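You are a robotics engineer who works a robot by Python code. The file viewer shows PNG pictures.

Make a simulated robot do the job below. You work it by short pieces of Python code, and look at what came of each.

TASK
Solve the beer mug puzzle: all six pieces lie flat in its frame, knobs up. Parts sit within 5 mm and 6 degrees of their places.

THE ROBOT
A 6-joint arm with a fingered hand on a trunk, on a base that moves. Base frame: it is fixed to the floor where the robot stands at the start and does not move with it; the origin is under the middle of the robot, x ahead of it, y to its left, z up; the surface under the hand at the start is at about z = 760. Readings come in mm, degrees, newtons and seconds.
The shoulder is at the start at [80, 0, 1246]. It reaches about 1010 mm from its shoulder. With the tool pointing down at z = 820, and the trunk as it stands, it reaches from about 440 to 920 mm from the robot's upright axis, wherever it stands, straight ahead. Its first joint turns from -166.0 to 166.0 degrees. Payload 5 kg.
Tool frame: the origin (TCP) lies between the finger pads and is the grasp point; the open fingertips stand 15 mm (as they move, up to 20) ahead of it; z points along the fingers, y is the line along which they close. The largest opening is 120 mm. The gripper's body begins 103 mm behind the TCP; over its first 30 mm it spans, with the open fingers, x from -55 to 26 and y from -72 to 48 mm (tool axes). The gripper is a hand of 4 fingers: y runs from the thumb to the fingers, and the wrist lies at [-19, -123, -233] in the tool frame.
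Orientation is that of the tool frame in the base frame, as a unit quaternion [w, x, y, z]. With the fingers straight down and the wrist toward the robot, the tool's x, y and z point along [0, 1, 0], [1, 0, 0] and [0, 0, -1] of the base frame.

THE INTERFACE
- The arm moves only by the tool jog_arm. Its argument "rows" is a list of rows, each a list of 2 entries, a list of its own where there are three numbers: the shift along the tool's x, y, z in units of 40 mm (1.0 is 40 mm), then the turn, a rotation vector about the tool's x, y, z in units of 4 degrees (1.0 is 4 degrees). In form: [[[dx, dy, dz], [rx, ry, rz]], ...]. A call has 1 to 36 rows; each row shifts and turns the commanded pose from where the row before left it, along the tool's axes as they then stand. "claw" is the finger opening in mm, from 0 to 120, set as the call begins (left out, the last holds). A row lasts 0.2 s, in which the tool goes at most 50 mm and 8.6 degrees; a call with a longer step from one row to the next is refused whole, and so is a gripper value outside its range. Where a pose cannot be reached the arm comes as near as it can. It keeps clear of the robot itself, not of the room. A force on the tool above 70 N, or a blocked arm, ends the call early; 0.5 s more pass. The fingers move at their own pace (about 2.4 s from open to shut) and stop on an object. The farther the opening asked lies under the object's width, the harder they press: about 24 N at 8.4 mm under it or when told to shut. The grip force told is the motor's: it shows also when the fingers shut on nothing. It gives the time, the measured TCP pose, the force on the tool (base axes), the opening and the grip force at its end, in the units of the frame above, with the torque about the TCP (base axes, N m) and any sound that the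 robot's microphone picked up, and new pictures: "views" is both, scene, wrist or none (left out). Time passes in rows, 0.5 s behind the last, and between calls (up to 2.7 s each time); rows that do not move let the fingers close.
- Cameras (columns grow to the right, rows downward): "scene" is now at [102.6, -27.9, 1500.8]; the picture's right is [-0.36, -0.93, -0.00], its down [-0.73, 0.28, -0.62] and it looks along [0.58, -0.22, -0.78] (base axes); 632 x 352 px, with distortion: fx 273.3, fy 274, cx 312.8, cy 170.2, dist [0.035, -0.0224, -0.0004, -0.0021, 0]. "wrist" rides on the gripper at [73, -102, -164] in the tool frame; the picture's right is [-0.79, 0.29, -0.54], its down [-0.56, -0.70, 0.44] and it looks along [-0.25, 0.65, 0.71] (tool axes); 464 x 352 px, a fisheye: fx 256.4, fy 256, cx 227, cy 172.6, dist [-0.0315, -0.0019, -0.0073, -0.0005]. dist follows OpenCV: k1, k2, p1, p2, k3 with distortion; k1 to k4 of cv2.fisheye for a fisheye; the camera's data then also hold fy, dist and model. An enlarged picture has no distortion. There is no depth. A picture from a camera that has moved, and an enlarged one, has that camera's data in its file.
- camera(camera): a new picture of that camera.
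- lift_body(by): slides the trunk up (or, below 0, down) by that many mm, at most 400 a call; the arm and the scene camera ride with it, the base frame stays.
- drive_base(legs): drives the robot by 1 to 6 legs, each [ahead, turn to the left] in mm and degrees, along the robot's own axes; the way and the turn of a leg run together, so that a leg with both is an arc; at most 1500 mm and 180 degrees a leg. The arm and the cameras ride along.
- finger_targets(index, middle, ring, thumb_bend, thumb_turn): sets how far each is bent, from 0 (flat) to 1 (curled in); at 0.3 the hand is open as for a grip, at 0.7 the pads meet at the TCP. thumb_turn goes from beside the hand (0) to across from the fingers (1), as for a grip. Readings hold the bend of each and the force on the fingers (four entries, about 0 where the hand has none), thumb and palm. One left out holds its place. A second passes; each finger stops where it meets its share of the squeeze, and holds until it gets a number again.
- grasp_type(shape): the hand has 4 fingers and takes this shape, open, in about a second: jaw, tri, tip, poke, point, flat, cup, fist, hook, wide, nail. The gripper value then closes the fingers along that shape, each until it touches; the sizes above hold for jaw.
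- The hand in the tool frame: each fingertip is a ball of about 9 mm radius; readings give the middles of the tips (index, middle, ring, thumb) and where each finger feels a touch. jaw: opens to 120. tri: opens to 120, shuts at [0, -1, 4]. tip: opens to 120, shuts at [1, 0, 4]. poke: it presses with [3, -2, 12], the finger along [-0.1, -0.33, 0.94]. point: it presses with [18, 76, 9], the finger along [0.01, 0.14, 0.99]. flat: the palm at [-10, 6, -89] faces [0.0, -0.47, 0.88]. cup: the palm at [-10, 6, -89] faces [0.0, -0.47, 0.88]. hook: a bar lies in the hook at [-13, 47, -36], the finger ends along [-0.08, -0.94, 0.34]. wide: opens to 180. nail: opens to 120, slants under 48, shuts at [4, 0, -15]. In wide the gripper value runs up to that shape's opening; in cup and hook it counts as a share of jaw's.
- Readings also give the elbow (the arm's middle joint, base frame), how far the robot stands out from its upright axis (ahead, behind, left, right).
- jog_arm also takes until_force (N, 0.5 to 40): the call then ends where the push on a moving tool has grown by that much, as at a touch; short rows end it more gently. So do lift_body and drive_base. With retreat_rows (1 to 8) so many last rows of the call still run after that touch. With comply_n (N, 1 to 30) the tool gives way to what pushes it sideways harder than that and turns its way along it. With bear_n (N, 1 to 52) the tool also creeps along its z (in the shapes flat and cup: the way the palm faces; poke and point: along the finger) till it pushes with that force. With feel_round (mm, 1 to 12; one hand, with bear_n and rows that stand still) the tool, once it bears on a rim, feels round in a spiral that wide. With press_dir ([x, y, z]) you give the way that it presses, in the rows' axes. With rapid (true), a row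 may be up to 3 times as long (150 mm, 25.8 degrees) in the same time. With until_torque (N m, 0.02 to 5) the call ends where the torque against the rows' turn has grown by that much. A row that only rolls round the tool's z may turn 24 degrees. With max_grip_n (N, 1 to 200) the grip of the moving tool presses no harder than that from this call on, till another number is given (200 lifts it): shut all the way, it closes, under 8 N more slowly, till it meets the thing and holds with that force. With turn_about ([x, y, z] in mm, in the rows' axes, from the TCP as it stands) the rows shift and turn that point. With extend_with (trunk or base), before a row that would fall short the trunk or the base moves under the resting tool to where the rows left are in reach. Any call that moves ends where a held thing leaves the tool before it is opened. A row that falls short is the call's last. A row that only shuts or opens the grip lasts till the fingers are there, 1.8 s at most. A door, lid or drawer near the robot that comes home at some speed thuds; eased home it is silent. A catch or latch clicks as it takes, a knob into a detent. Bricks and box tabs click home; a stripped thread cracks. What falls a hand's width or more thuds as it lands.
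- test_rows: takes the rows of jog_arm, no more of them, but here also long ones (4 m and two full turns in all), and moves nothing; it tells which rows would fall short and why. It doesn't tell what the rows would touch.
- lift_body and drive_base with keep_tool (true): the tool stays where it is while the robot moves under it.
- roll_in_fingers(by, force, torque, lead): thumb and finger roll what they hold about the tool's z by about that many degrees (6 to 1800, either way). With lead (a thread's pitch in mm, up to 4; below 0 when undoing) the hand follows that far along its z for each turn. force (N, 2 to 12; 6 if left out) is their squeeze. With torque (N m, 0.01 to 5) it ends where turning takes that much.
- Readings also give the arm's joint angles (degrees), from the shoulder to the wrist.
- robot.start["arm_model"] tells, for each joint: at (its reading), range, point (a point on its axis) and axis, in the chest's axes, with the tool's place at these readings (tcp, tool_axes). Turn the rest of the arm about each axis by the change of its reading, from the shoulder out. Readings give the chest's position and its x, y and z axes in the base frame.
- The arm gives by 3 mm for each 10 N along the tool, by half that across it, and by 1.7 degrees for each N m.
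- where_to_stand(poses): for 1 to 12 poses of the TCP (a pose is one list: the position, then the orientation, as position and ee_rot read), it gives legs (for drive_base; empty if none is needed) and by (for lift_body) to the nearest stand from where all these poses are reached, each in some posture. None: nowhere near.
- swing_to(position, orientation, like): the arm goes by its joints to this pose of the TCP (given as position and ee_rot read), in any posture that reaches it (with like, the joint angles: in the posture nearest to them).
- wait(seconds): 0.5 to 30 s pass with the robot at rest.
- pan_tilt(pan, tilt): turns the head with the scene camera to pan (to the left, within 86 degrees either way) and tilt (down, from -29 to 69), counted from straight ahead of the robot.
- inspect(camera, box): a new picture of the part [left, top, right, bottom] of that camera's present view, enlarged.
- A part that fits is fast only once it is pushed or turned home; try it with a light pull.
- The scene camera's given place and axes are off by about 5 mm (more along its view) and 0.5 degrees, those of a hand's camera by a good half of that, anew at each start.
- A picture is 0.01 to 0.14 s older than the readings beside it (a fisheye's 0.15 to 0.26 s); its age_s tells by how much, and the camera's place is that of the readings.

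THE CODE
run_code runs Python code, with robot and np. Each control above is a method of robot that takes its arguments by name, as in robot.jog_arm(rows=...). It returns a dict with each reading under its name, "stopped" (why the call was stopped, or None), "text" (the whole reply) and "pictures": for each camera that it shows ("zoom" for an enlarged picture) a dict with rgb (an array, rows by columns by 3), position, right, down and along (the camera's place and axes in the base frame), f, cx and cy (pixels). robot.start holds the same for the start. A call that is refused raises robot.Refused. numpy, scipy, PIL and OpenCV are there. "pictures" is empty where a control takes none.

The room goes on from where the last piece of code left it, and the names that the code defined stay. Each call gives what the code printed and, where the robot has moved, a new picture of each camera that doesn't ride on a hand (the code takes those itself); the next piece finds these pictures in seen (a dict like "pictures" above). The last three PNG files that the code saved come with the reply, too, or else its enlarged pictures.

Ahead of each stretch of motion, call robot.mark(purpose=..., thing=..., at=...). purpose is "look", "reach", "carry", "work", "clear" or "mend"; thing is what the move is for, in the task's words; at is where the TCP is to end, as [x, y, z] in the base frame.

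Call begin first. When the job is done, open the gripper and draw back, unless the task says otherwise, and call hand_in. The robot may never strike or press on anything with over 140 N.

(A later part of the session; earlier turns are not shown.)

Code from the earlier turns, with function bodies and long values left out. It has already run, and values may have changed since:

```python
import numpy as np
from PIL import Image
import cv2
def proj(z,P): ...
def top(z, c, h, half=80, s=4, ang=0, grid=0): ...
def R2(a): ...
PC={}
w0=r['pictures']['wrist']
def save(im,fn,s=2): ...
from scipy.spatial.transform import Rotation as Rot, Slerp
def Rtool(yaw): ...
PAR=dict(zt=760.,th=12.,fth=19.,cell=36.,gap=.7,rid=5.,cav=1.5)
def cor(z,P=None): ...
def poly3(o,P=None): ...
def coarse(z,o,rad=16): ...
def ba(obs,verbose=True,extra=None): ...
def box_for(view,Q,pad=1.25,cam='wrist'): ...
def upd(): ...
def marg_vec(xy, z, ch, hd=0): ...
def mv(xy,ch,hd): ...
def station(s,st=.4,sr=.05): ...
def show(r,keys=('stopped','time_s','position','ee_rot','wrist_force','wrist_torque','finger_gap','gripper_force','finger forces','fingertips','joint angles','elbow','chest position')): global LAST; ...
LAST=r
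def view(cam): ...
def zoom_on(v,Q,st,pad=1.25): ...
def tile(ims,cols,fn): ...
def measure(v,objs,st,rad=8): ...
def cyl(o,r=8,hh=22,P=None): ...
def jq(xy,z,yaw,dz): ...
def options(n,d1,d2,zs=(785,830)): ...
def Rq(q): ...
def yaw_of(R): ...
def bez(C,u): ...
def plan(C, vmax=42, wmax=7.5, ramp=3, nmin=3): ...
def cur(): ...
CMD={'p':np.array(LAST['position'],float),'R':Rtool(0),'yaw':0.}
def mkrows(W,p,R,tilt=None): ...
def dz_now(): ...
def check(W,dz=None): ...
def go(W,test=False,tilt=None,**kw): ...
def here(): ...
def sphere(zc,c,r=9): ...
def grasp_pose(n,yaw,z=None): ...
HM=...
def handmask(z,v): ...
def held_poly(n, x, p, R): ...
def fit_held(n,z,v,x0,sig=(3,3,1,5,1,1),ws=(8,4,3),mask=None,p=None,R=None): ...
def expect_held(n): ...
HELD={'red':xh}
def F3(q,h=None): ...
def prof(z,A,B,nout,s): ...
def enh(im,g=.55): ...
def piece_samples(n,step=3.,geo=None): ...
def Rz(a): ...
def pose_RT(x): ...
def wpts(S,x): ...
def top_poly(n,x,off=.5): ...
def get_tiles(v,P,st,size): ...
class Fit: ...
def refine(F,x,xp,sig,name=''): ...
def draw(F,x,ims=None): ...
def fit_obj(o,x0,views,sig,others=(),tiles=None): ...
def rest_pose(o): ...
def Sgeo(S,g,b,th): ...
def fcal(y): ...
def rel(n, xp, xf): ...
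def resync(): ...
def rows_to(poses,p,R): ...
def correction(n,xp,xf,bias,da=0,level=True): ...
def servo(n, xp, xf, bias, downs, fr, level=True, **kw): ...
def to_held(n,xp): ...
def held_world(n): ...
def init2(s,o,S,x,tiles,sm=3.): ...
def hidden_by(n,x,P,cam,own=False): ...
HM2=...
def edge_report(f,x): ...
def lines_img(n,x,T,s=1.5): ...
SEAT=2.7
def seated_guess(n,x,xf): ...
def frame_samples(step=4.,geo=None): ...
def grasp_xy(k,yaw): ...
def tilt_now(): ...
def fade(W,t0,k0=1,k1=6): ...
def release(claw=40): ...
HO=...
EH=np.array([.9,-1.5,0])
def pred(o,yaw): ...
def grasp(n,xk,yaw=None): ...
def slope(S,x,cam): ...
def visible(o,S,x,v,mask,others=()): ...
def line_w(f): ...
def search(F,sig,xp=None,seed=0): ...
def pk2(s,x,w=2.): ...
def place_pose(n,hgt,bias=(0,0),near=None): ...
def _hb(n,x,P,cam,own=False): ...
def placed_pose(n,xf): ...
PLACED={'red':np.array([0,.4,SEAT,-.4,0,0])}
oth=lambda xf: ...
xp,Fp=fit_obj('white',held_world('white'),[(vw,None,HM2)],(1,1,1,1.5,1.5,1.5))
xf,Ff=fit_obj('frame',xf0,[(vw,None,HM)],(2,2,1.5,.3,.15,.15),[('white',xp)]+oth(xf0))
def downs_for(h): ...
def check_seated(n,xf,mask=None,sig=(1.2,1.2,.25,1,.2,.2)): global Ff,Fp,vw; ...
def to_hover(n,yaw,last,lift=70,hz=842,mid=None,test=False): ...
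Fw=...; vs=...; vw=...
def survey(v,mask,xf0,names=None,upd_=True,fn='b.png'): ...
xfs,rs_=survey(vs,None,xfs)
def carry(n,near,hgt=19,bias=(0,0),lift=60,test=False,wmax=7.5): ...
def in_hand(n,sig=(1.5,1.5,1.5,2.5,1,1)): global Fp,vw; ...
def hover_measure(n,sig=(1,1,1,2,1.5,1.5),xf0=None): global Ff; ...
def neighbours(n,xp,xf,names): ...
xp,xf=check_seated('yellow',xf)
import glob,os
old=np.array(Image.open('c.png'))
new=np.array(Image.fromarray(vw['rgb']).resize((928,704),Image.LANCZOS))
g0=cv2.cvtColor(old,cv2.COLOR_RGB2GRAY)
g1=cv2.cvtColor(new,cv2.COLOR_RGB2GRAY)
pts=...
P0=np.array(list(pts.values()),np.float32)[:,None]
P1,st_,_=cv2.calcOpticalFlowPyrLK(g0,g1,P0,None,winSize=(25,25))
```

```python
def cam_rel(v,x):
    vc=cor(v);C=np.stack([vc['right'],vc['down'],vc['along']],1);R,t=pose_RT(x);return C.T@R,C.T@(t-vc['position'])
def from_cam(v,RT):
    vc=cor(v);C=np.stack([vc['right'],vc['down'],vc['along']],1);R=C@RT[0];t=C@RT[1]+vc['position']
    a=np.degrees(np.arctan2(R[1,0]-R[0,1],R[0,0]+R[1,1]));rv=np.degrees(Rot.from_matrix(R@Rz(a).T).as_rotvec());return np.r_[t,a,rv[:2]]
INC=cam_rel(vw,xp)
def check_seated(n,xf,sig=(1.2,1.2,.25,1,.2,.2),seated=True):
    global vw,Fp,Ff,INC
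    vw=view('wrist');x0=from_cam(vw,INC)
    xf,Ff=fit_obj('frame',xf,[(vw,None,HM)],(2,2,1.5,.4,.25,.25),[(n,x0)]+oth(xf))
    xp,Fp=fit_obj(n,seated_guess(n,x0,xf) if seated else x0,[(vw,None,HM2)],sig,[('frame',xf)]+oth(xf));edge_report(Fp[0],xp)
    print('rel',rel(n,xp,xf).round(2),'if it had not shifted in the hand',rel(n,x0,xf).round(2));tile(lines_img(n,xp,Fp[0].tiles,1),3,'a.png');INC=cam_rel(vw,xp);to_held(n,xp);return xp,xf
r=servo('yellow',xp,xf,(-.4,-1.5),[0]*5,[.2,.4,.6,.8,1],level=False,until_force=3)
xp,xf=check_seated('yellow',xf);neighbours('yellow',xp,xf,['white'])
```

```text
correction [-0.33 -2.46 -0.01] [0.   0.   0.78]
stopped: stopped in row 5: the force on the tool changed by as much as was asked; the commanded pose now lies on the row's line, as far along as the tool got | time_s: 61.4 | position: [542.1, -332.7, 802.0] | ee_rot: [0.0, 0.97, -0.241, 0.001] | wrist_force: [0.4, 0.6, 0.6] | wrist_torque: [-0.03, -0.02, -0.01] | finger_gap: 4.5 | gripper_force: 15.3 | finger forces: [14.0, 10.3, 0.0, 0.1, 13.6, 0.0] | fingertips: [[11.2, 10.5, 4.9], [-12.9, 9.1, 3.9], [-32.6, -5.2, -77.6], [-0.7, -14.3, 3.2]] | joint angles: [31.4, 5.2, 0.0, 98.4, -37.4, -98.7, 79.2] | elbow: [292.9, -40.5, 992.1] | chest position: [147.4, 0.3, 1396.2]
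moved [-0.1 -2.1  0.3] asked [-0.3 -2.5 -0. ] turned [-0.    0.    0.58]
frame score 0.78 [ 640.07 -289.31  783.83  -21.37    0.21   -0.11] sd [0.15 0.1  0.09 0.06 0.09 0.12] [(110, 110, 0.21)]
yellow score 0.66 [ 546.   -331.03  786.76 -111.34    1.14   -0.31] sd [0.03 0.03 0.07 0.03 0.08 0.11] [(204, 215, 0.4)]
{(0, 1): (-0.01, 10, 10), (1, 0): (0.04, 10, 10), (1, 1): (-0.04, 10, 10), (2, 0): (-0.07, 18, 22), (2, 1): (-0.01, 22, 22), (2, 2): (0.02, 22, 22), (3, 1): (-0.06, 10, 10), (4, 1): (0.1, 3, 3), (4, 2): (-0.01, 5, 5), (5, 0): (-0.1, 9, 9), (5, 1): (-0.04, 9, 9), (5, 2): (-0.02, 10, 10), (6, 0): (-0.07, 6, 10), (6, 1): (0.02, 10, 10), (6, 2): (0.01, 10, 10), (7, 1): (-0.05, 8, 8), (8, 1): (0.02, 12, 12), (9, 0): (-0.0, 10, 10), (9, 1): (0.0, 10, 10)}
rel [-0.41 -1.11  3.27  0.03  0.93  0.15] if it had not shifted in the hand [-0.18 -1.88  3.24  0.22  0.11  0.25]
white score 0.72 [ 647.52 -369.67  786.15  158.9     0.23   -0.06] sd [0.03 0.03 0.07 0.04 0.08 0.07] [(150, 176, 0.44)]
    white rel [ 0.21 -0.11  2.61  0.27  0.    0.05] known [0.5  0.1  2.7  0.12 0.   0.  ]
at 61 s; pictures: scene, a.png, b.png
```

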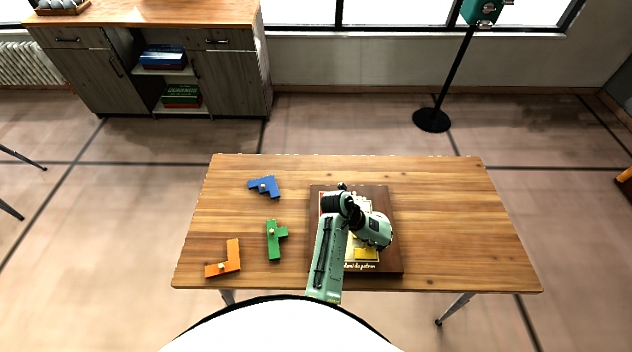

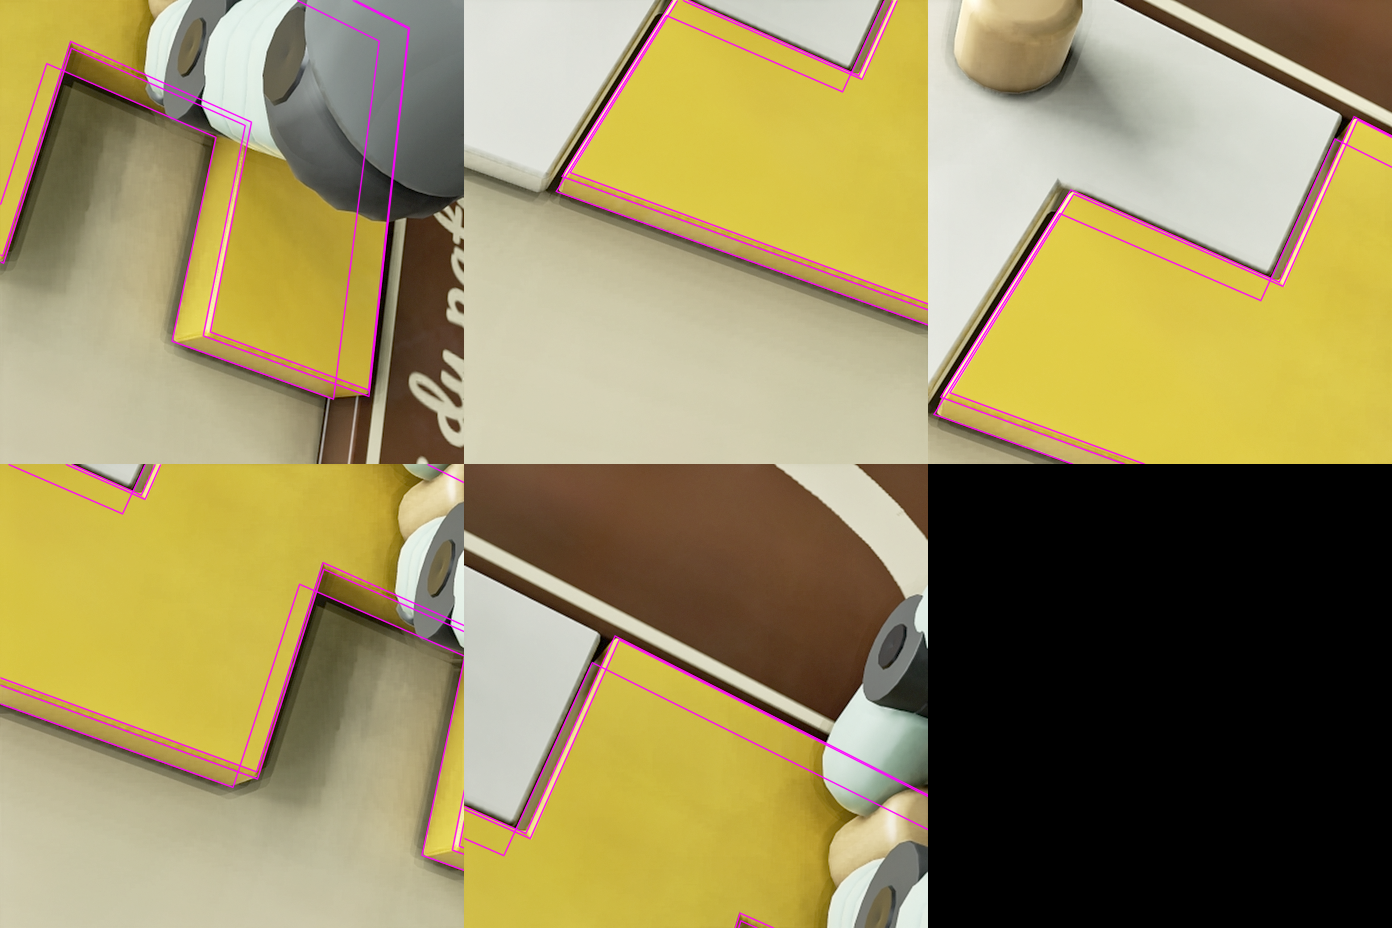

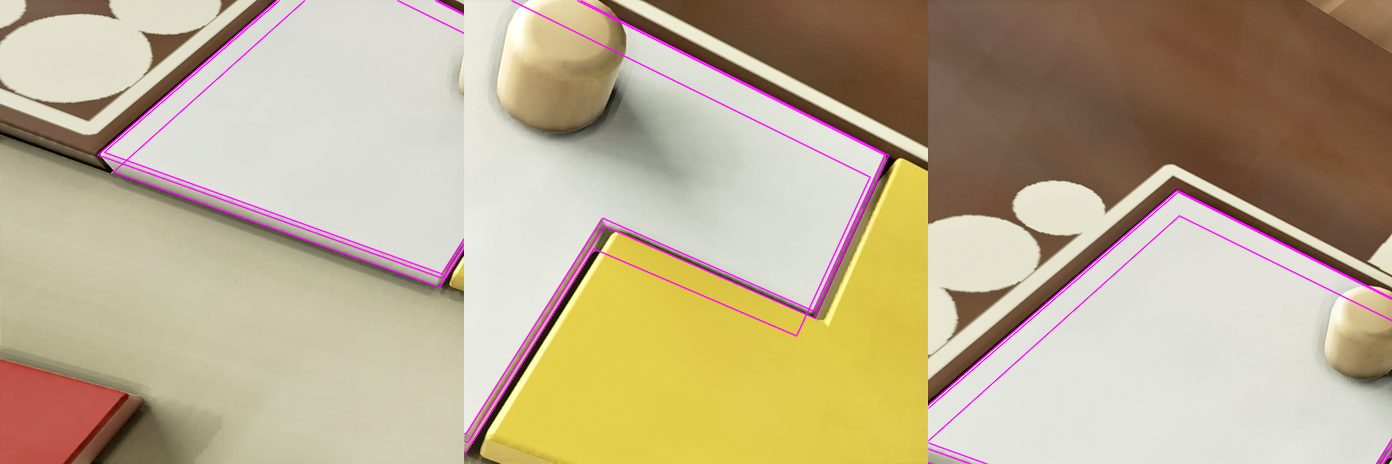

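```python
PLACED['yellow']=np.array([-.4,-1.05,SEAT,0,0,0]);PLACED['white']=np.array([.3,-.1,SEAT,.25,0,0])
options('orange',150,150)
p,R=cur();Cw=dict(vw)
def vis_count(n,yaw):
    x=np.r_[p+R@[1.5,-1.5,16.5],yaw_of(R)+PAR[n+'a']-yaw,0,0];S=piece_samples(n);ok=visible(n,S,x,vw,HM2);uv=proj(cor(vw),wpts(S,x));ok&=(uv[:,1]<350)
    ok&=S[:,6]==1;return int(ok.sum()),np.ptp(S[ok,0]).round(),np.ptp(S[ok,1]).round()
for y in (0,20,40,50,60,70,80,90): print(y,vis_count('orange',y))
print('green',vis_count('green',74),vis_count('green',-94),'blue',vis_count('blue',-76),vis_count('blue',52))
to_hover('orange',60,'yellow',lift=60,test=True)
```

```text
orange 150 150 turn -105 margin 28.1 yaw 38 ok (0, 102) [ -8.  -7. 109.  19. -70. -31.] [ 17.  -9. 112. -28. -79.  50.]
0 (28, np.float64(35.0), np.float64(100.0))
20 (51, np.float64(35.0), np.float64(107.0))
40 (60, np.float64(43.0), np.float64(107.0))
50 (78, np.float64(103.0), np.float64(107.0))
60 (74, np.float64(103.0), np.float64(107.0))
70 (82, np.float64(107.0), np.float64(107.0))
80 (85, np.float64(107.0), np.float64(103.0))
90 (79, np.float64(107.0), np.float64(55.0))
green (85, np.float64(107.0), np.float64(71.0)) (49, np.float64(139.0), np.float64(35.0)) blue (66, np.float64(51.0), np.float64(107.0)) (66, np.float64(103.0), np.float64(71.0))
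[[542.0, -333.0, 805.0, -118.0], [543.0, -326.0, 819.0, -114.0], [546.0, -312.0, 830.0, -107.0], [550.0, -295.0, 836.0, -99.0], [553.0, -278.0, 841.0, -92.0]]
26 rows; q min [ -3. -16.  98. -37. -99. -51.] max [ 31.   5. 129.  30. -76.  79.] max step [3. 3. 5. 4. 3. 6.] elbow zmin 987.0
would fall short: row 14, 15 (row 14: the arm would meet the robot's body; short by 18.0 mm and 6.0 degrees; another posture of the arm reaches the last pose; with extend_with the robot looks for a place from which the rows are in reach)
at 61 s; pictures: scene
```

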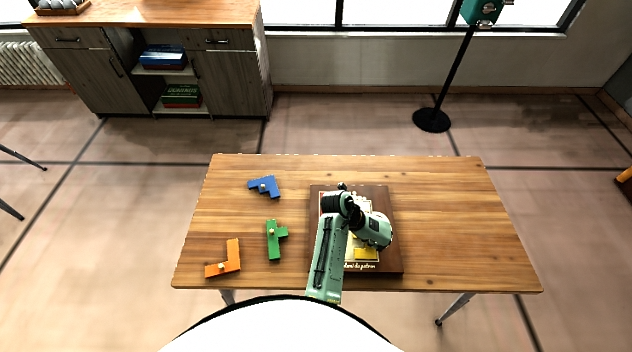

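```python
def test_poses(Ws):
    rows,_,_=mkrows(np.array(Ws),CMD['p'],CMD['R']);return robot.test_rows(rows=rows)['text'].split('\n')[0]
for y in (50,60,70):
    a=np.r_[PC['orange']['pick'],788,y];b=np.r_[PC['orange']['place'],798,y-105]
    print(y,jq(a[:2],a[2],a[3],150).round(),jq(b[:2],b[2],b[3],150).round(),test_poses([b+[0,0,45,0],b+[0,0,20,0],b,np.r_[680,0,850,0],a+[0,0,50,0],a]))
def to_hover(n,yaw,last,lift=70,hz=842,bow=(0,0),test=False):
    resync();tg=np.r_[grasp_xy(pred(n,yaw),yaw),hz,yaw];h0_=here();d=tg-h0_;bw=np.r_[bow,0,0]
    C=[h0_,h0_+[0,0,lift*.5,0],h0_+[0,0,lift,d[3]*.1],h0_+[d[0]*.25,d[1]*.25,lift,d[3]*.35]+bw,tg+[-d[0]*.25,-d[1]*.25,30,-d[3]*.2]+bw,tg]
    W=plan(C,vmax=42,wmax=8);print(W.round().astype(int).tolist())
    rows,_,_=mkrows(W,CMD['p'],CMD['R'],fade(W,tilt_now()));check(W);t=robot.test_rows(rows=rows)['text'];print(t.split('\n')[0])
    if test or not t.startswith('every row'): return False
    robot.mark(purpose='clear',thing=last+' puzzle piece',at=h0_[:3].round().tolist());release(36)
    robot.mark(purpose='reach',thing=n+' puzzle piece',at=tg[:3].round().tolist())
    go(W,tilt=fade(W,tilt_now()));return True
to_hover('orange',52,'yellow',lift=60,bow=(90,0),test=True)
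```

```text
50 [ -5.  -5. 107.  26. -76. -45.] [ 21. -11. 115. -21. -73.  34.] every row is in reach
60 [ -4.  -2. 104.  31. -81. -56.] [ 25. -12. 115. -13. -69.  21.] every row is in reach
70 [ -2.   1. 101.  34. -87. -65.] [ 29. -12. 116.  -4. -67.   6.] every row is in reach
[[542, -333, 805, -118], [544, -330, 822, -115], [553, -319, 834, -107], [563, -304, 842, -100], [574, -287, 847, -92], [585, -269, 851, -84], [595, -249, 854, -76], [605, -229, 856, -69], [614, -208, 858, -61], [623, -186, 859, -53], [631, -164, 860, -45], [638, -142, 861, -37], [644, -119, 861, -30], [650, -96, 861, -22], [655, -73, 861, -14], [659, -49, 861, -6], [662, -25, 860, 1], [663, -1, 859, 9], [664, 23, 857, 17], [663, 48, 856, 25], [659, 73, 853, 33], [654, 99, 850, 40], [645, 123, 845, 48], [639, 136, 842, 51], [638, 138, 842, 52]]
25 rows; q min [  -5.   -8.   98.  -37. -100.  -43.] max [ 31.   5. 122.  26. -78.  79.] max step [2. 2. 4. 4. 2. 6.] elbow zmin 987.0
every row is in reach
at 61 s; pictures: scene
```

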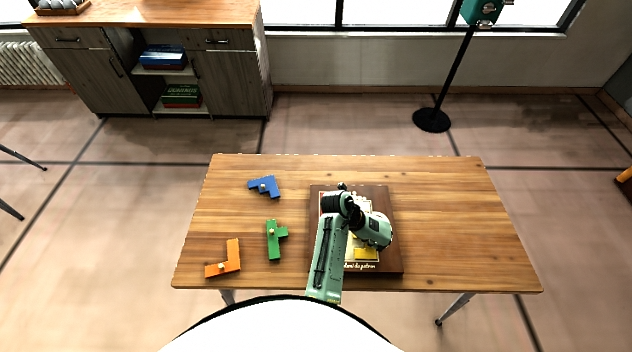

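```python
def look_pick(n):
    global vw,vs,Fw
    vw=view('wrist');save(vw['rgb'],'c.png');vs=view('scene')
    xk,Fw=fit_obj(n,pred(n,CMD['yaw']),[(vw,None,HO)],(2.5,2.5,1.5,.5,.25,.25));print(pred(n,CMD['yaw']).round(2));edge_report(Fw[0],xk)
    tile(lines_img(n,xk,Fw[0].tiles[:6],1),3,'a.png');return xk
if to_hover('orange',56,'yellow',lift=60,bow=(75,0)):
    xk=look_pick('orange')
    xfs,rs_=survey(vs,None,xfs,fn=None)
    z=zoom_on(vs,poly3('frame'),None,1.1);save(top(cor(z),xfs,xfs[2]+SEAT,140,3.5,xfs[3]),'b.png',1)
```

```text
[[542, -333, 805, -118], [544, -330, 822, -115], [552, -319, 834, -107], [561, -304, 842, -99], [570, -287, 847, -91], [580, -268, 851, -83], [589, -249, 854, -75], [598, -229, 856, -67], [606, -208, 858, -59], [614, -186, 859, -51], [622, -164, 860, -43], [628, -142, 861, -35], [635, -119, 861, -28], [640, -96, 861, -20], [645, -73, 861, -12], [649, -49, 861, -4], [652, -25, 860, 4], [654, -1, 859, 12], [656, 23, 857, 20], [655, 48, 856, 28], [654, 73, 853, 36], [650, 99, 850, 44], [643, 123, 845, 51], [638, 136, 842, 55], [638, 138, 842, 56]]
25 rows; q min [  -4.   -9.   98.  -37. -100.  -47.] max [ 31.   5. 124.  28. -78.  79.] max step [2. 2. 4. 4. 2. 6.] elbow zmin 987.0
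every row is in reach
stopped: None | time_s: 63.1 | finger_gap: 35.2 | wrist_force: [0.1, 0.8, -0.2] | position: [542.0, -333.1, 801.9]
stopped: None | time_s: 68.6 | position: [635.0, 139.3, 842.8] | ee_rot: [0.002, 0.29, 0.957, 0.001] | wrist_force: [0.1, 0.4, -0.4] | wrist_torque: [-0.02, -0.01, 0.01] | finger_gap: 35.7 | gripper_force: 0.0 | finger forces: [0.2, 0.0, 0.1, 0.0, 0.0, 0.0] | fingertips: [[10.6, 27.2, 5.3], [-11.0, 27.2, 4.8], [-33.4, -9.4, -64.7], [0.0, -28.5, 3.9]] | joint angles: [-4.1, -1.9, 0.0, 113.4, 28.4, -86.8, -47.5] | elbow: [254.3, 2.5, 987.4] | chest position: [147.2, 0.1, 1396.2]
measured - commanded [-2.7  1.2  0.8] [ 0.04 -0.25  0.28]
orange score 0.62 [635.8  137.68 773.39  -6.12  -0.18  -0.28] sd [0.08 0.06 0.18 0.06 0.17 0.19] [(172, 176, 0.4)]
[635.72 137.24 772.73  -6.12   0.     0.  ]
{(0, 1): (-0.01, 13, 13), (1, 1): (0.0, 10, 10), (2, 0): (-0.13, 34, 34), (2, 1): (0.03, 30, 34), (2, 2): (0.01, 34, 34), (3, 0): (0.11, 24, 24), (3, 2): (-0.02, 27, 27)}
frame score 0.82 [ 634.07 -290.66  781.58  -21.3     0.01   -0.21] sd [0.16 0.11 0.38 0.03 0.07 0.06] [(397, 397, 0.17)]
red score 0.67 [ 728.34 -250.24  784.64  -21.94    0.02   -0.19] sd [0.09 0.08 0.1  0.08 0.05 0.05] [(105, 106, 0.44)]
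    scene red rel [ 1.15 -0.09  2.7  -0.64 -0.    0.02]
white score 0.83 [ 642.25 -371.19  784.28  159.01    0.03   -0.18] sd [0.11 0.07 0.1  0.1  0.05 0.06] [(130, 130, 0.27)]
    scene white rel [ 0.88 -0.05  2.68  0.31 -0.    0.04]
yellow score 0.72 [ 540.54 -332.76  783.91  248.56    0.03   -0.19] sd [0.09 0.07 0.1  0.07 0.05 0.05] [(194, 200, 0.39)]
    scene yellow rel [ 0.16 -1.2   2.68 -0.14  0.    0.02]
at 69 s; pictures: scene, c.png, a.png, b.png
```

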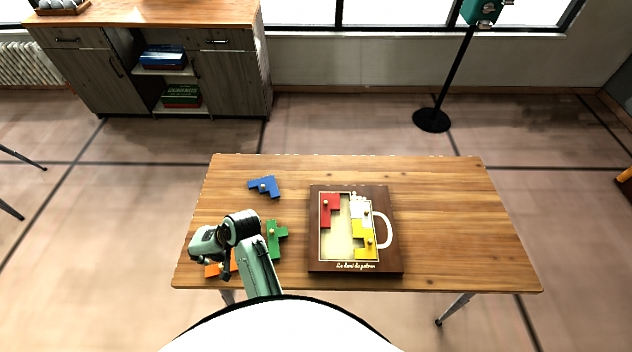

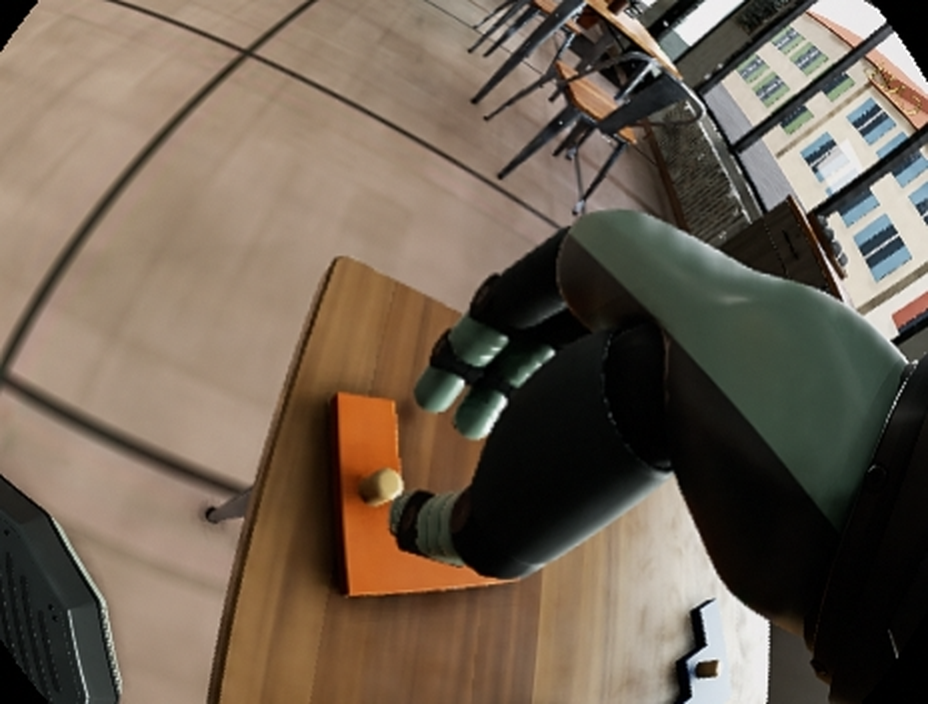

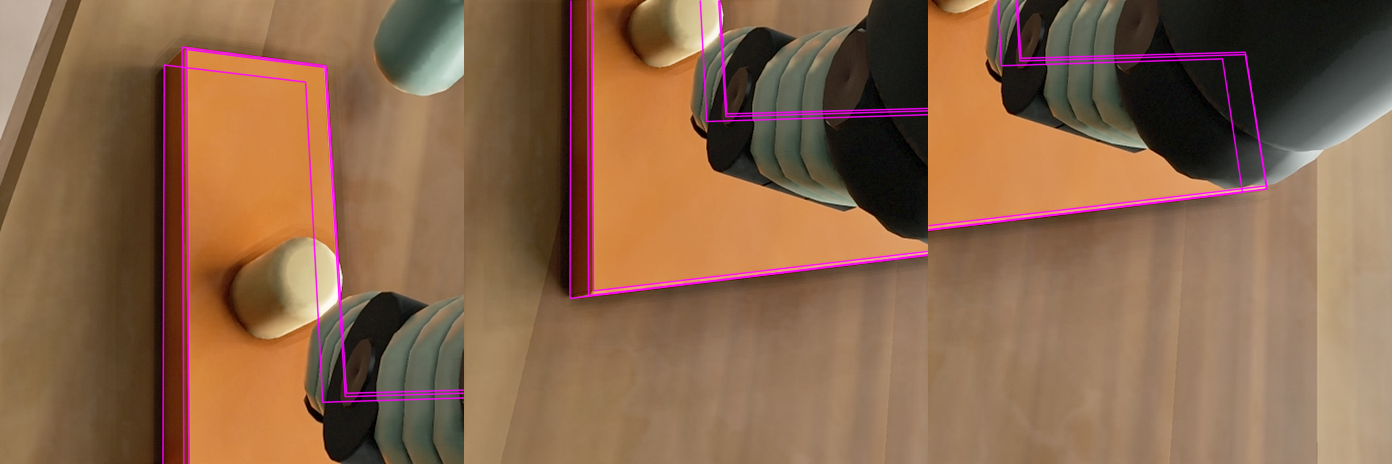

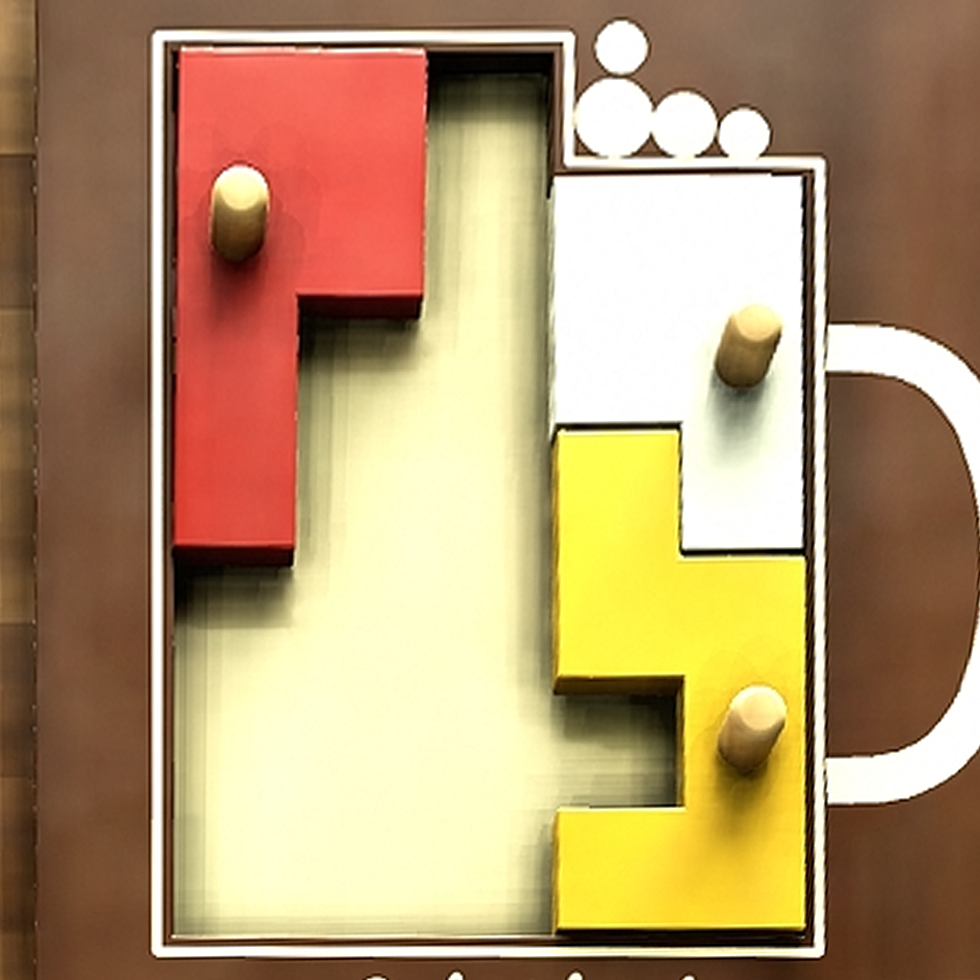

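```python
MC=Rtool(0).T@np.stack([w0['right'],w0['down'],w0['along']],1);U,_,Vt=np.linalg.svd(MC);MC=U@Vt;MT=np.array([73,-102,-164.])
def tool_from_cam(v):
    C=np.stack([v['right'],v['down'],v['along']],1);U,_,Vt=np.linalg.svd(C);R=U@Vt@MC.T;return v['position']-R@MT,R
def in_tool(v,x):
    p,R=tool_from_cam(v);return R.T@(x[:3]-p)
print('yellow knob foot in the tool when held',in_tool(vw,from_cam(vw,INC)).round(2))
print('orange knob foot now',in_tool(vw,xk).round(2),'by the TCP reading',(cur()[1].T@(xk[:3]-cur()[0])).round(2))
def via_tcp(v,x):
    # the same pose, told in the world of the TCP reading
    pc_,Rc=tool_from_cam(v);p,R=cur();M=R@Rc.T;Rx,t=pose_RT(x);Rn=M@Rx
    a=np.degrees(np.arctan2(Rn[1,0]-Rn[0,1],Rn[0,0]+Rn[1,1]));rv=np.degrees(Rot.from_matrix(Rn@Rz(a).T).as_rotvec());return np.r_[p+M@(t-pc_),a,rv[:2]]
_to_held=to_held
def to_held(n,xp): _to_held(n,via_tcp(vw,xp))
_held_world=held_world
def held_world(n):
    global LAST
    keep=LAST;p,R=tool_from_cam(vw);q=Rot.from_matrix(R).as_quat();LAST=dict(keep,position=p,ee_rot=[q[3],*q[:3]])
    try: return _held_world(n)
    finally: LAST=keep
PLACED['red']=np.array([.9,-.15,SEAT,-.63,0,0]);PLACED['white']=np.array([.45,-.08,SEAT,.28,0,0]);PLACED['yellow']=np.array([-.25,-1.1,SEAT,-.1,0,0])
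def carry(n,near,hgt=19,bias=(0,0),lift=60,test=False,wmax=7.5,bow=(0,0)):
    resync();tg=place_pose(n,hgt,bias,near);h0_=here();d=tg-h0_;bw=np.r_[bow,0,0]
    C=[h0_,h0_+[0,0,lift*.8,0],h0_+[d[0]*.1,d[1]*.1,lift*1.35,d[3]*.3]+bw,tg+[-d[0]*.1,-d[1]*.1,50,-d[3]*.15]+bw,tg+[0,0,35,0],tg]
    W=plan(C,vmax=34,wmax=wmax,ramp=4);print(W.round().astype(int).tolist())
    rows,_,_=mkrows(W,CMD['p'],CMD['R']);check(W);t=robot.test_rows(rows=rows)['text'];print(t.split('\n')[0])
    worst=99
    for w in W:
        x=HELD[n];xp_=np.r_[w[:3]+Rtool(w[3])@x[:3],w[3]+x[3],0,0];poly=top_poly(n,xp_)[:,:2].astype(np.float32)
        for m in PC:
            if m==n: continue
            k=placed_pose(m,xfs) if m in PLACED else rest_pose(m)
            if cv2.pointPolygonTest(poly,(float(k[0]),float(k[1])),True)>-13: worst=min(worst,xp_[2]-12-(k[2]+20))
    print('clearance over knobs',round(worst,1))
    if test or not t.startswith('every row') or worst<6: return False
    robot.mark(purpose='carry',thing=n+' puzzle piece',at=tg[:3].round().tolist());go(W);return True
def pred(o,yaw):
    x=rest_pose(o);x[:3]+=(Rtool(yaw)-Rtool(0))@EH*1.3
    if o=='frame': x[:3]+=[.8,.2,-1.2]
    return x
if grasp('orange',via_tcp(vw,xk)):
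    x=in_hand('orange');tile(lines_img('orange',x,Fp[0].tiles,1),3,'b.png')
    if carry('orange',-49,hgt=21,bow=(70,-10)): xp,xf=hover_measure('orange');INC=cam_rel(vw,xp)
```

```text
yellow knob foot in the tool when held [ 1.19 -2.01 16.68]
orange knob foot now [-1.28 -2.48 69.55] by the TCP reading [-1.34 -1.12 69.41]
grasp at [637.  137.4 789.7  56.3]
7 rows; q min [ -4.  -3. 105.  28. -87. -52.] max [ -4.  -2. 113.  29. -79. -48.] max step [0. 0. 2. 0. 2. 1.] elbow zmin 988.0
stopped: None | time_s: 71.2 | position: [637.6, 135.3, 790.6] | ee_rot: [0.002, 0.291, 0.957, 0.001] | wrist_force: [0.6, -0.3, -0.5] | wrist_torque: [-0.02, -0.01, -0.02] | finger_gap: 35.7 | gripper_force: 0.1 | finger forces: [0.1, 0.0, 0.0, 0.1, 0.0, 0.0] | fingertips: [[10.6, 27.2, 5.3], [-11.0, 27.2, 4.8], [-33.4, -9.4, -64.7], [0.0, -28.5, 3.9]] | joint angles: [-3.5, -2.9, 0.0, 105.5, 29.2, -79.3, -52.2] | elbow: [245.9, 1.9, 988.1] | chest position: [147.3, 0.1, 1396.2]
measured - commanded [ 0.6 -2.1  0.9] [ 0.04 -0.25 -0.11]
stopped: None | time_s: 73.3 | position: [637.7, 135.3, 790.8] | ee_rot: [0.002, 0.291, 0.957, 0.001] | wrist_force: [0.7, -0.3, 0.8] | wrist_torque: [0.04, -0.02, 0.0] | finger_gap: 2.5 | gripper_force: 11.0 | finger forces: [7.7, 4.4, 0.0, 0.0, 9.6, 0.0] | fingertips: [[12.1, 8.8, 5.5], [-11.6, 6.1, 4.5], [-32.7, -8.4, -71.6], [-1.5, -15.1, 2.9]] | joint angles: [-3.5, -2.9, 0.0, 105.5, 29.2, -79.2, -52.2] | elbow: [245.9, 1.9, 988.1] | chest position: [147.3, 0.1, 1396.2]
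orange score 0.36 [632.71 134.22 775.96   1.08  -0.42   0.21] sd [0.09 0.07 0.18 0.13 0.25 0.15] [(104, 183, 0.64)]
{(1, 1): (-0.06, 4, 8), (2, 0): (-0.1, 18, 34), (2, 1): (-0.02, 25, 34), (2, 2): (0.05, 26, 34), (3, 0): (-0.05, 16, 34), (3, 2): (-0.05, 13, 34), (4, 0): (0.17, 2, 5)}
held [  3.4   -4.29  14.65 -55.14   0.59   0.11]
[[638, 135, 792, 56], [639, 134, 802, 55], [645, 125, 819, 51], [652, 108, 831, 44], [658, 89, 839, 36], [661, 68, 845, 29], [663, 47, 850, 22], [664, 24, 853, 15], [664, 1, 856, 7], [662, -22, 857, 0], [659, -46, 858, -7], [655, -70, 858, -15], [650, -95, 858, -22], [643, -119, 856, -29], [634, -143, 853, -36], [624, -167, 849, -44], [610, -188, 841, -51], [598, -200, 828, -55], [595, -202, 818, -56], [595, -202, 817, -56]]
20 rows; q min [ -4. -10. 106. -21. -82. -52.] max [ 21.  -3. 122.  29. -76.  34.] max step [2. 1. 3. 4. 1. 6.] elbow zmin 987.0
every row is in reach
clearance over knobs 30.4
stopped: None | time_s: 77.8 | position: [595.2, -200.2, 816.4] | ee_rot: [0.002, 0.956, 0.292, -0.003] | wrist_force: [-0.3, 0.3, 0.8] | wrist_torque: [0.0, 0.01, 0.01] | finger_gap: 1.1 | gripper_force: 10.2 | finger forces: [13.7, 7.9, 0.0, 0.1, 9.4, 0.1] | fingertips: [[12.6, 9.3, 5.2], [-11.8, 4.9, 3.7], [-32.9, -4.9, -77.8], [0.0, -13.8, 3.8]] | joint angles: [21.1, -9.9, 0.0, 116.8, -21.1, -76.2, 34.3] | elbow: [194.7, 10.7, 987.8] | chest position: [147.2, 0.1, 1396.2]
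measured - commanded [ 0.3  1.8 -0.7] [-0.32  0.26  0.18]
orange score 0.53 [ 598.19 -197.71  799.24 -108.38    2.67    1.17] sd [0.05 0.07 0.13 0.05 0.2  0.13] [(159, 182, 0.43)]
{(1, 1): (-0.02, 10, 10), (2, 0): (0.04, 14, 34), (2, 1): (0.01, 33, 34), (2, 2): (-0.01, 34, 34), (3, 0): (-0.03, 34, 34), (3, 1): (0.0, 34, 34)}
held [  3.33  -2.4   17.49 -52.47   3.02   0.91]
frame score 0.74 [ 635.96 -289.36  782.23  -21.24   -0.12    0.03] sd [0.07 0.1  0.15 0.03 0.09 0.06] [(275, 275, 0.4)]
{(0, 3): (0.0, 4, 4), (2, 3): (0.1, 4, 4), (2, 4): (0.02, 8, 8), (3, 3): (0.01, 28, 28), (3, 4): (-0.12, 10, 10), (4, 3): (0.11, 64, 64), (4, 4): (-0.11, 64, 64), (5, 3): (0.15, 46, 46), (5, 4): (-0.18, 46, 46)}
rel [ 3.59 -0.3  17.19  2.87  2.19  2.08]
at 78 s; pictures: scene, b.png, c.png, a.png
```

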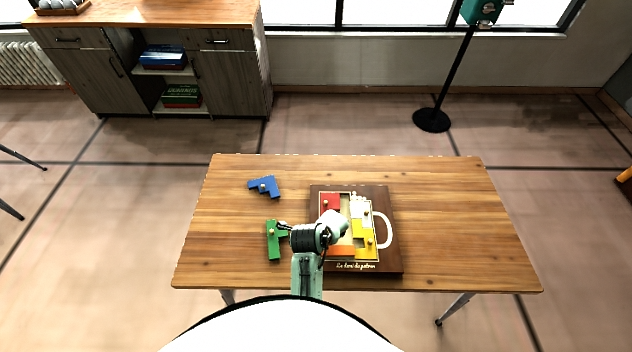

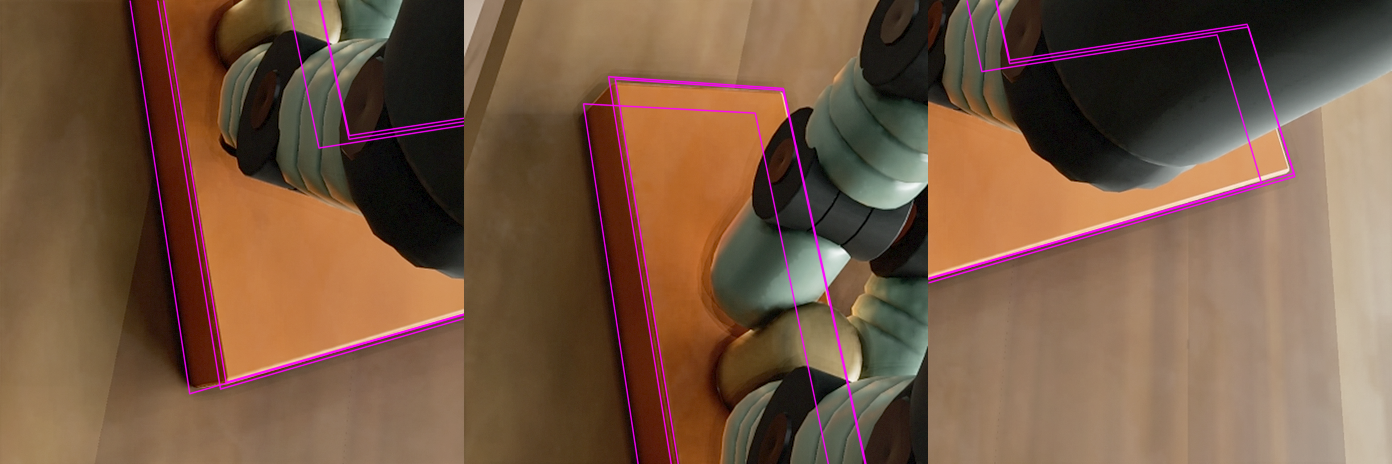

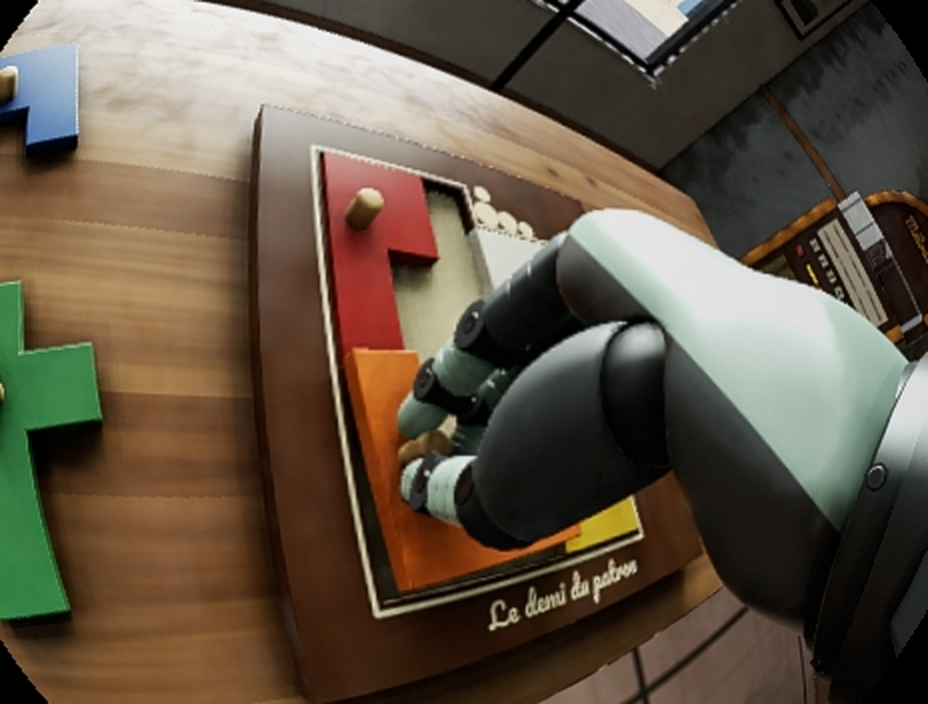

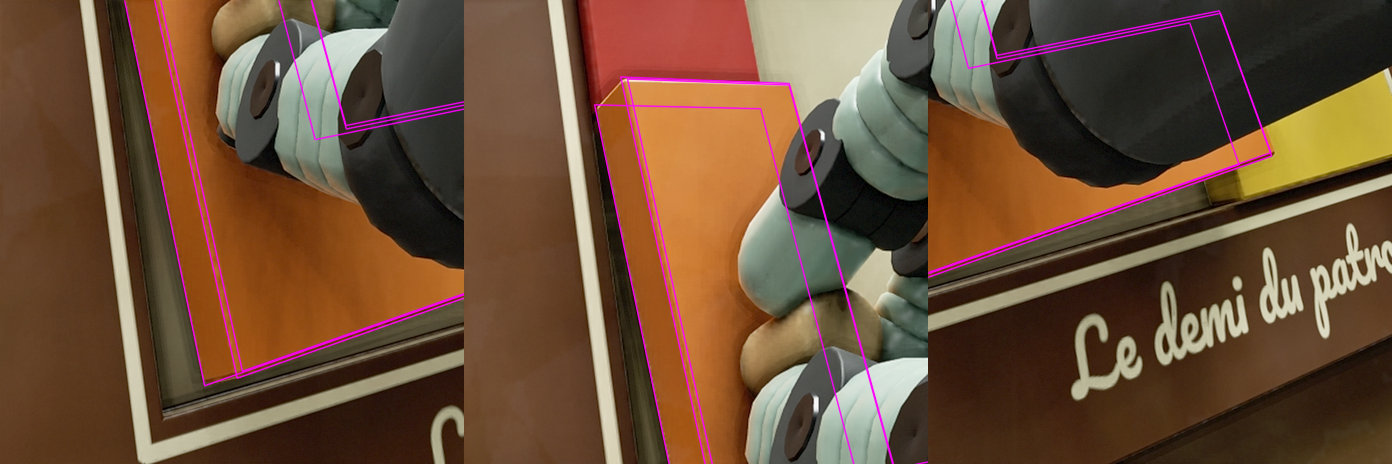

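```python
r=servo('orange',xp,xf,(.45,-.5),[-.3,-.3,0,.3],[.2,.55,.85,1])
xp,xf=check_seated('orange',xf,sig=(.8,.8,.8,1,1,1),seated=False);neighbours('orange',xp,xf,['red','yellow'])
```

```text
correction [-3.    0.95 -0.  ] [-2.82 -1.08 -2.86]
stopped: None | time_s: 78.9 | position: [591.9, -197.8, 815.9] | ee_rot: [0.028, 0.963, 0.267, 0.0] | wrist_force: [-0.1, 0.7, -0.9] | wrist_torque: [0.02, 0.0, 0.0] | finger_gap: 1.4 | gripper_force: 10.5 | finger forces: [13.2, 7.2, 0.0, 0.0, 9.3, 0.0] | fingertips: [[12.7, 9.4, 4.7], [-11.8, 4.9, 3.7], [-32.9, -4.9, -77.8], [0.0, -13.8, 3.8]] | joint angles: [18.1, -11.3, 0.0, 117.0, -26.5, -75.3, 40.4] | elbow: [187.5, 12.1, 987.8] | chest position: [147.2, 0.1, 1396.2]
moved [-3.3  2.4 -0.5] asked [-3.4  2.  -0.3] turned [-2.76 -1.21 -2.97]
frame score 0.74 [ 635.   -288.84  783.83  -21.57   -0.31   -0.31] sd [0.07 0.1  0.17 0.04 0.08 0.07] [(270, 270, 0.39)]
orange score 0.64 [ 594.76 -194.99  800.76 -111.72    0.45   -0.61] sd [0.05 0.07 0.13 0.05 0.2  0.12] [(171, 181, 0.58)]
{(1, 1): (-0.01, 10, 10), (2, 0): (0.15, 24, 34), (2, 1): (0.01, 34, 34), (2, 2): (-0.02, 34, 34), (3, 0): (-0.15, 34, 34), (3, 1): (0.03, 34, 34)}
rel [ 0.2   0.43 17.65 -0.15  0.82 -0.  ] if it had not shifted in the hand [ 0.83 -0.33 16.96  0.09  0.17  0.36]
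red score 0.57 [ 730.24 -249.    786.77  -22.17   -0.39   -0.21] sd [0.12 0.14 0.14 0.07 0.08 0.08] [(162, 185, 0.62)]
    red rel [ 1.94  0.05  2.63 -0.59 -0.12  0.06] known [ 0.9  -0.15  2.7  -0.63  0.    0.  ]
yellow score 0.65 [ 540.79 -330.19  786.25  249.38   -0.3    -0.31] sd [0.23 0.56 0.15 0.12 0.1  0.1 ] [(26, 34, 0.74)]
    yellow rel [-0.38 -1.1   2.7   0.95  0.    0.  ] known [-0.25 -1.1   2.7  -0.1   0.    0.  ]
at 79 s; pictures: scene, a.png, b.png
```

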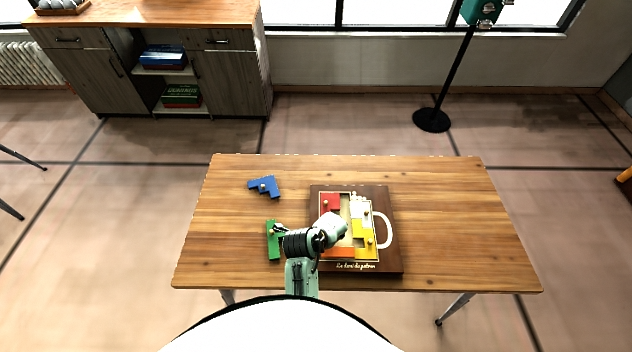

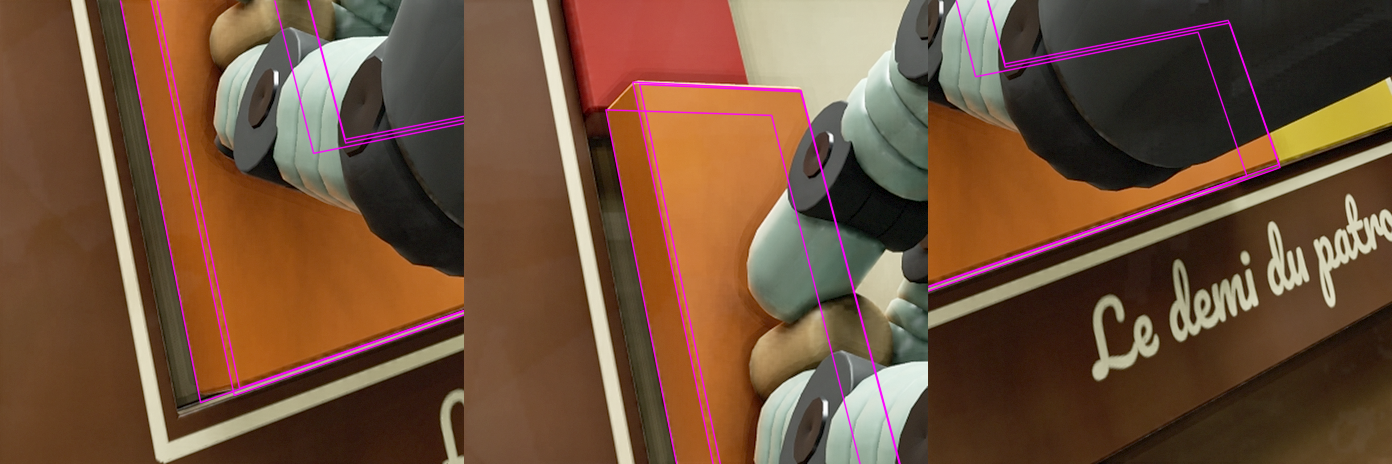

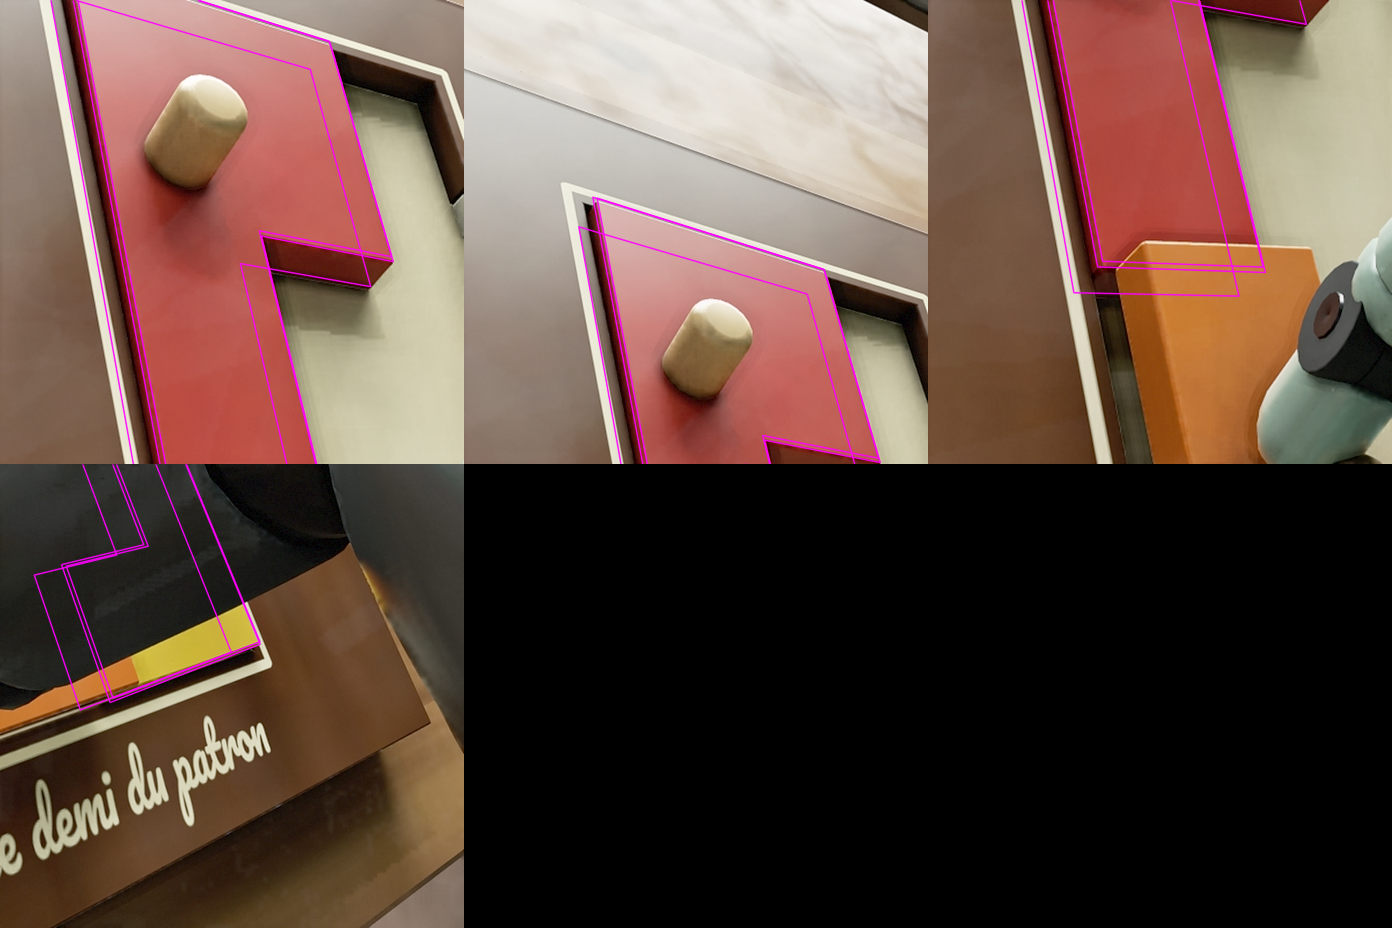

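```python
rr=rel('orange',xp,xf)
def down(h,**kw):
    p,R=cur();ds=[1,2.5]
    D=h-SEAT+.8
    while ds[-1]<D-4.5: ds.append(ds[-1]+2)
    k=int(np.ceil((D-ds[-1])/1.1));ds+=list(np.linspace(ds[-1],D,k+1)[1:])
    r=robot.jog_arm(rows=rows_to([(p-[0,0,d],R) for d in ds],p,R),until_force=3,**kw);show(r);print(len(ds),'rows; moved',(cur()[0]-p).round(1));resync();return r
robot.mark(purpose='carry',thing='orange puzzle piece',at=[592,-198,801])
r=down(17.2)
xp,xf=check_seated('orange',xf);save(vw['rgb'],'c.png')
```

```text
stopped: stopped in row 10: the force on the tool changed by as much as was asked; the commanded pose now lies on the row's line, as far along as the tool got | time_s: 81.7 | position: [592.2, -199.0, 803.5] | ee_rot: [0.028, 0.963, 0.268, 0.0] | wrist_force: [-0.5, -0.7, 1.1] | wrist_torque: [0.04, -0.05, -0.05] | finger_gap: 2.0 | gripper_force: 12.9 | finger forces: [14.5, 6.3, 0.1, 0.0, 11.4, 0.0] | fingertips: [[12.9, 10.0, 5.6], [-11.4, 6.2, 3.4], [-32.9, -4.9, -77.8], [0.0, -12.3, 2.6]] | joint angles: [18.0, -11.6, 0.0, 114.9, -26.8, -73.1, 41.6] | elbow: [187.9, 15.1, 988.0] | chest position: [147.2, 0.2, 1396.2]
10 rows; moved [  0.3  -1.2 -12.4]
frame score 0.74 [ 635.71 -289.38  781.74  -21.33   -0.03   -0.14] sd [0.06 0.11 0.15 0.04 0.08 0.06] [(277, 277, 0.34)]
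orange score 0.61 [ 594.67 -194.38  784.23 -111.44   -0.06   -0.56] sd [0.04 0.07 0.1  0.04 0.19 0.13] [(132, 148, 0.75)]
{(1, 1): (0.0, 10, 10), (2, 0): (-0.02, 28, 34), (2, 1): (0.01, 34, 34), (3, 0): (-0.03, 26, 34), (3, 1): (0.01, 34, 34)}
rel [-0.77  1.57  2.64 -0.12  0.12 -0.41] if it had not shifted in the hand [-0.49  1.09  3.69 -0.32  0.63 -0.31]
at 82 s; pictures: scene, a.png, c.png
```

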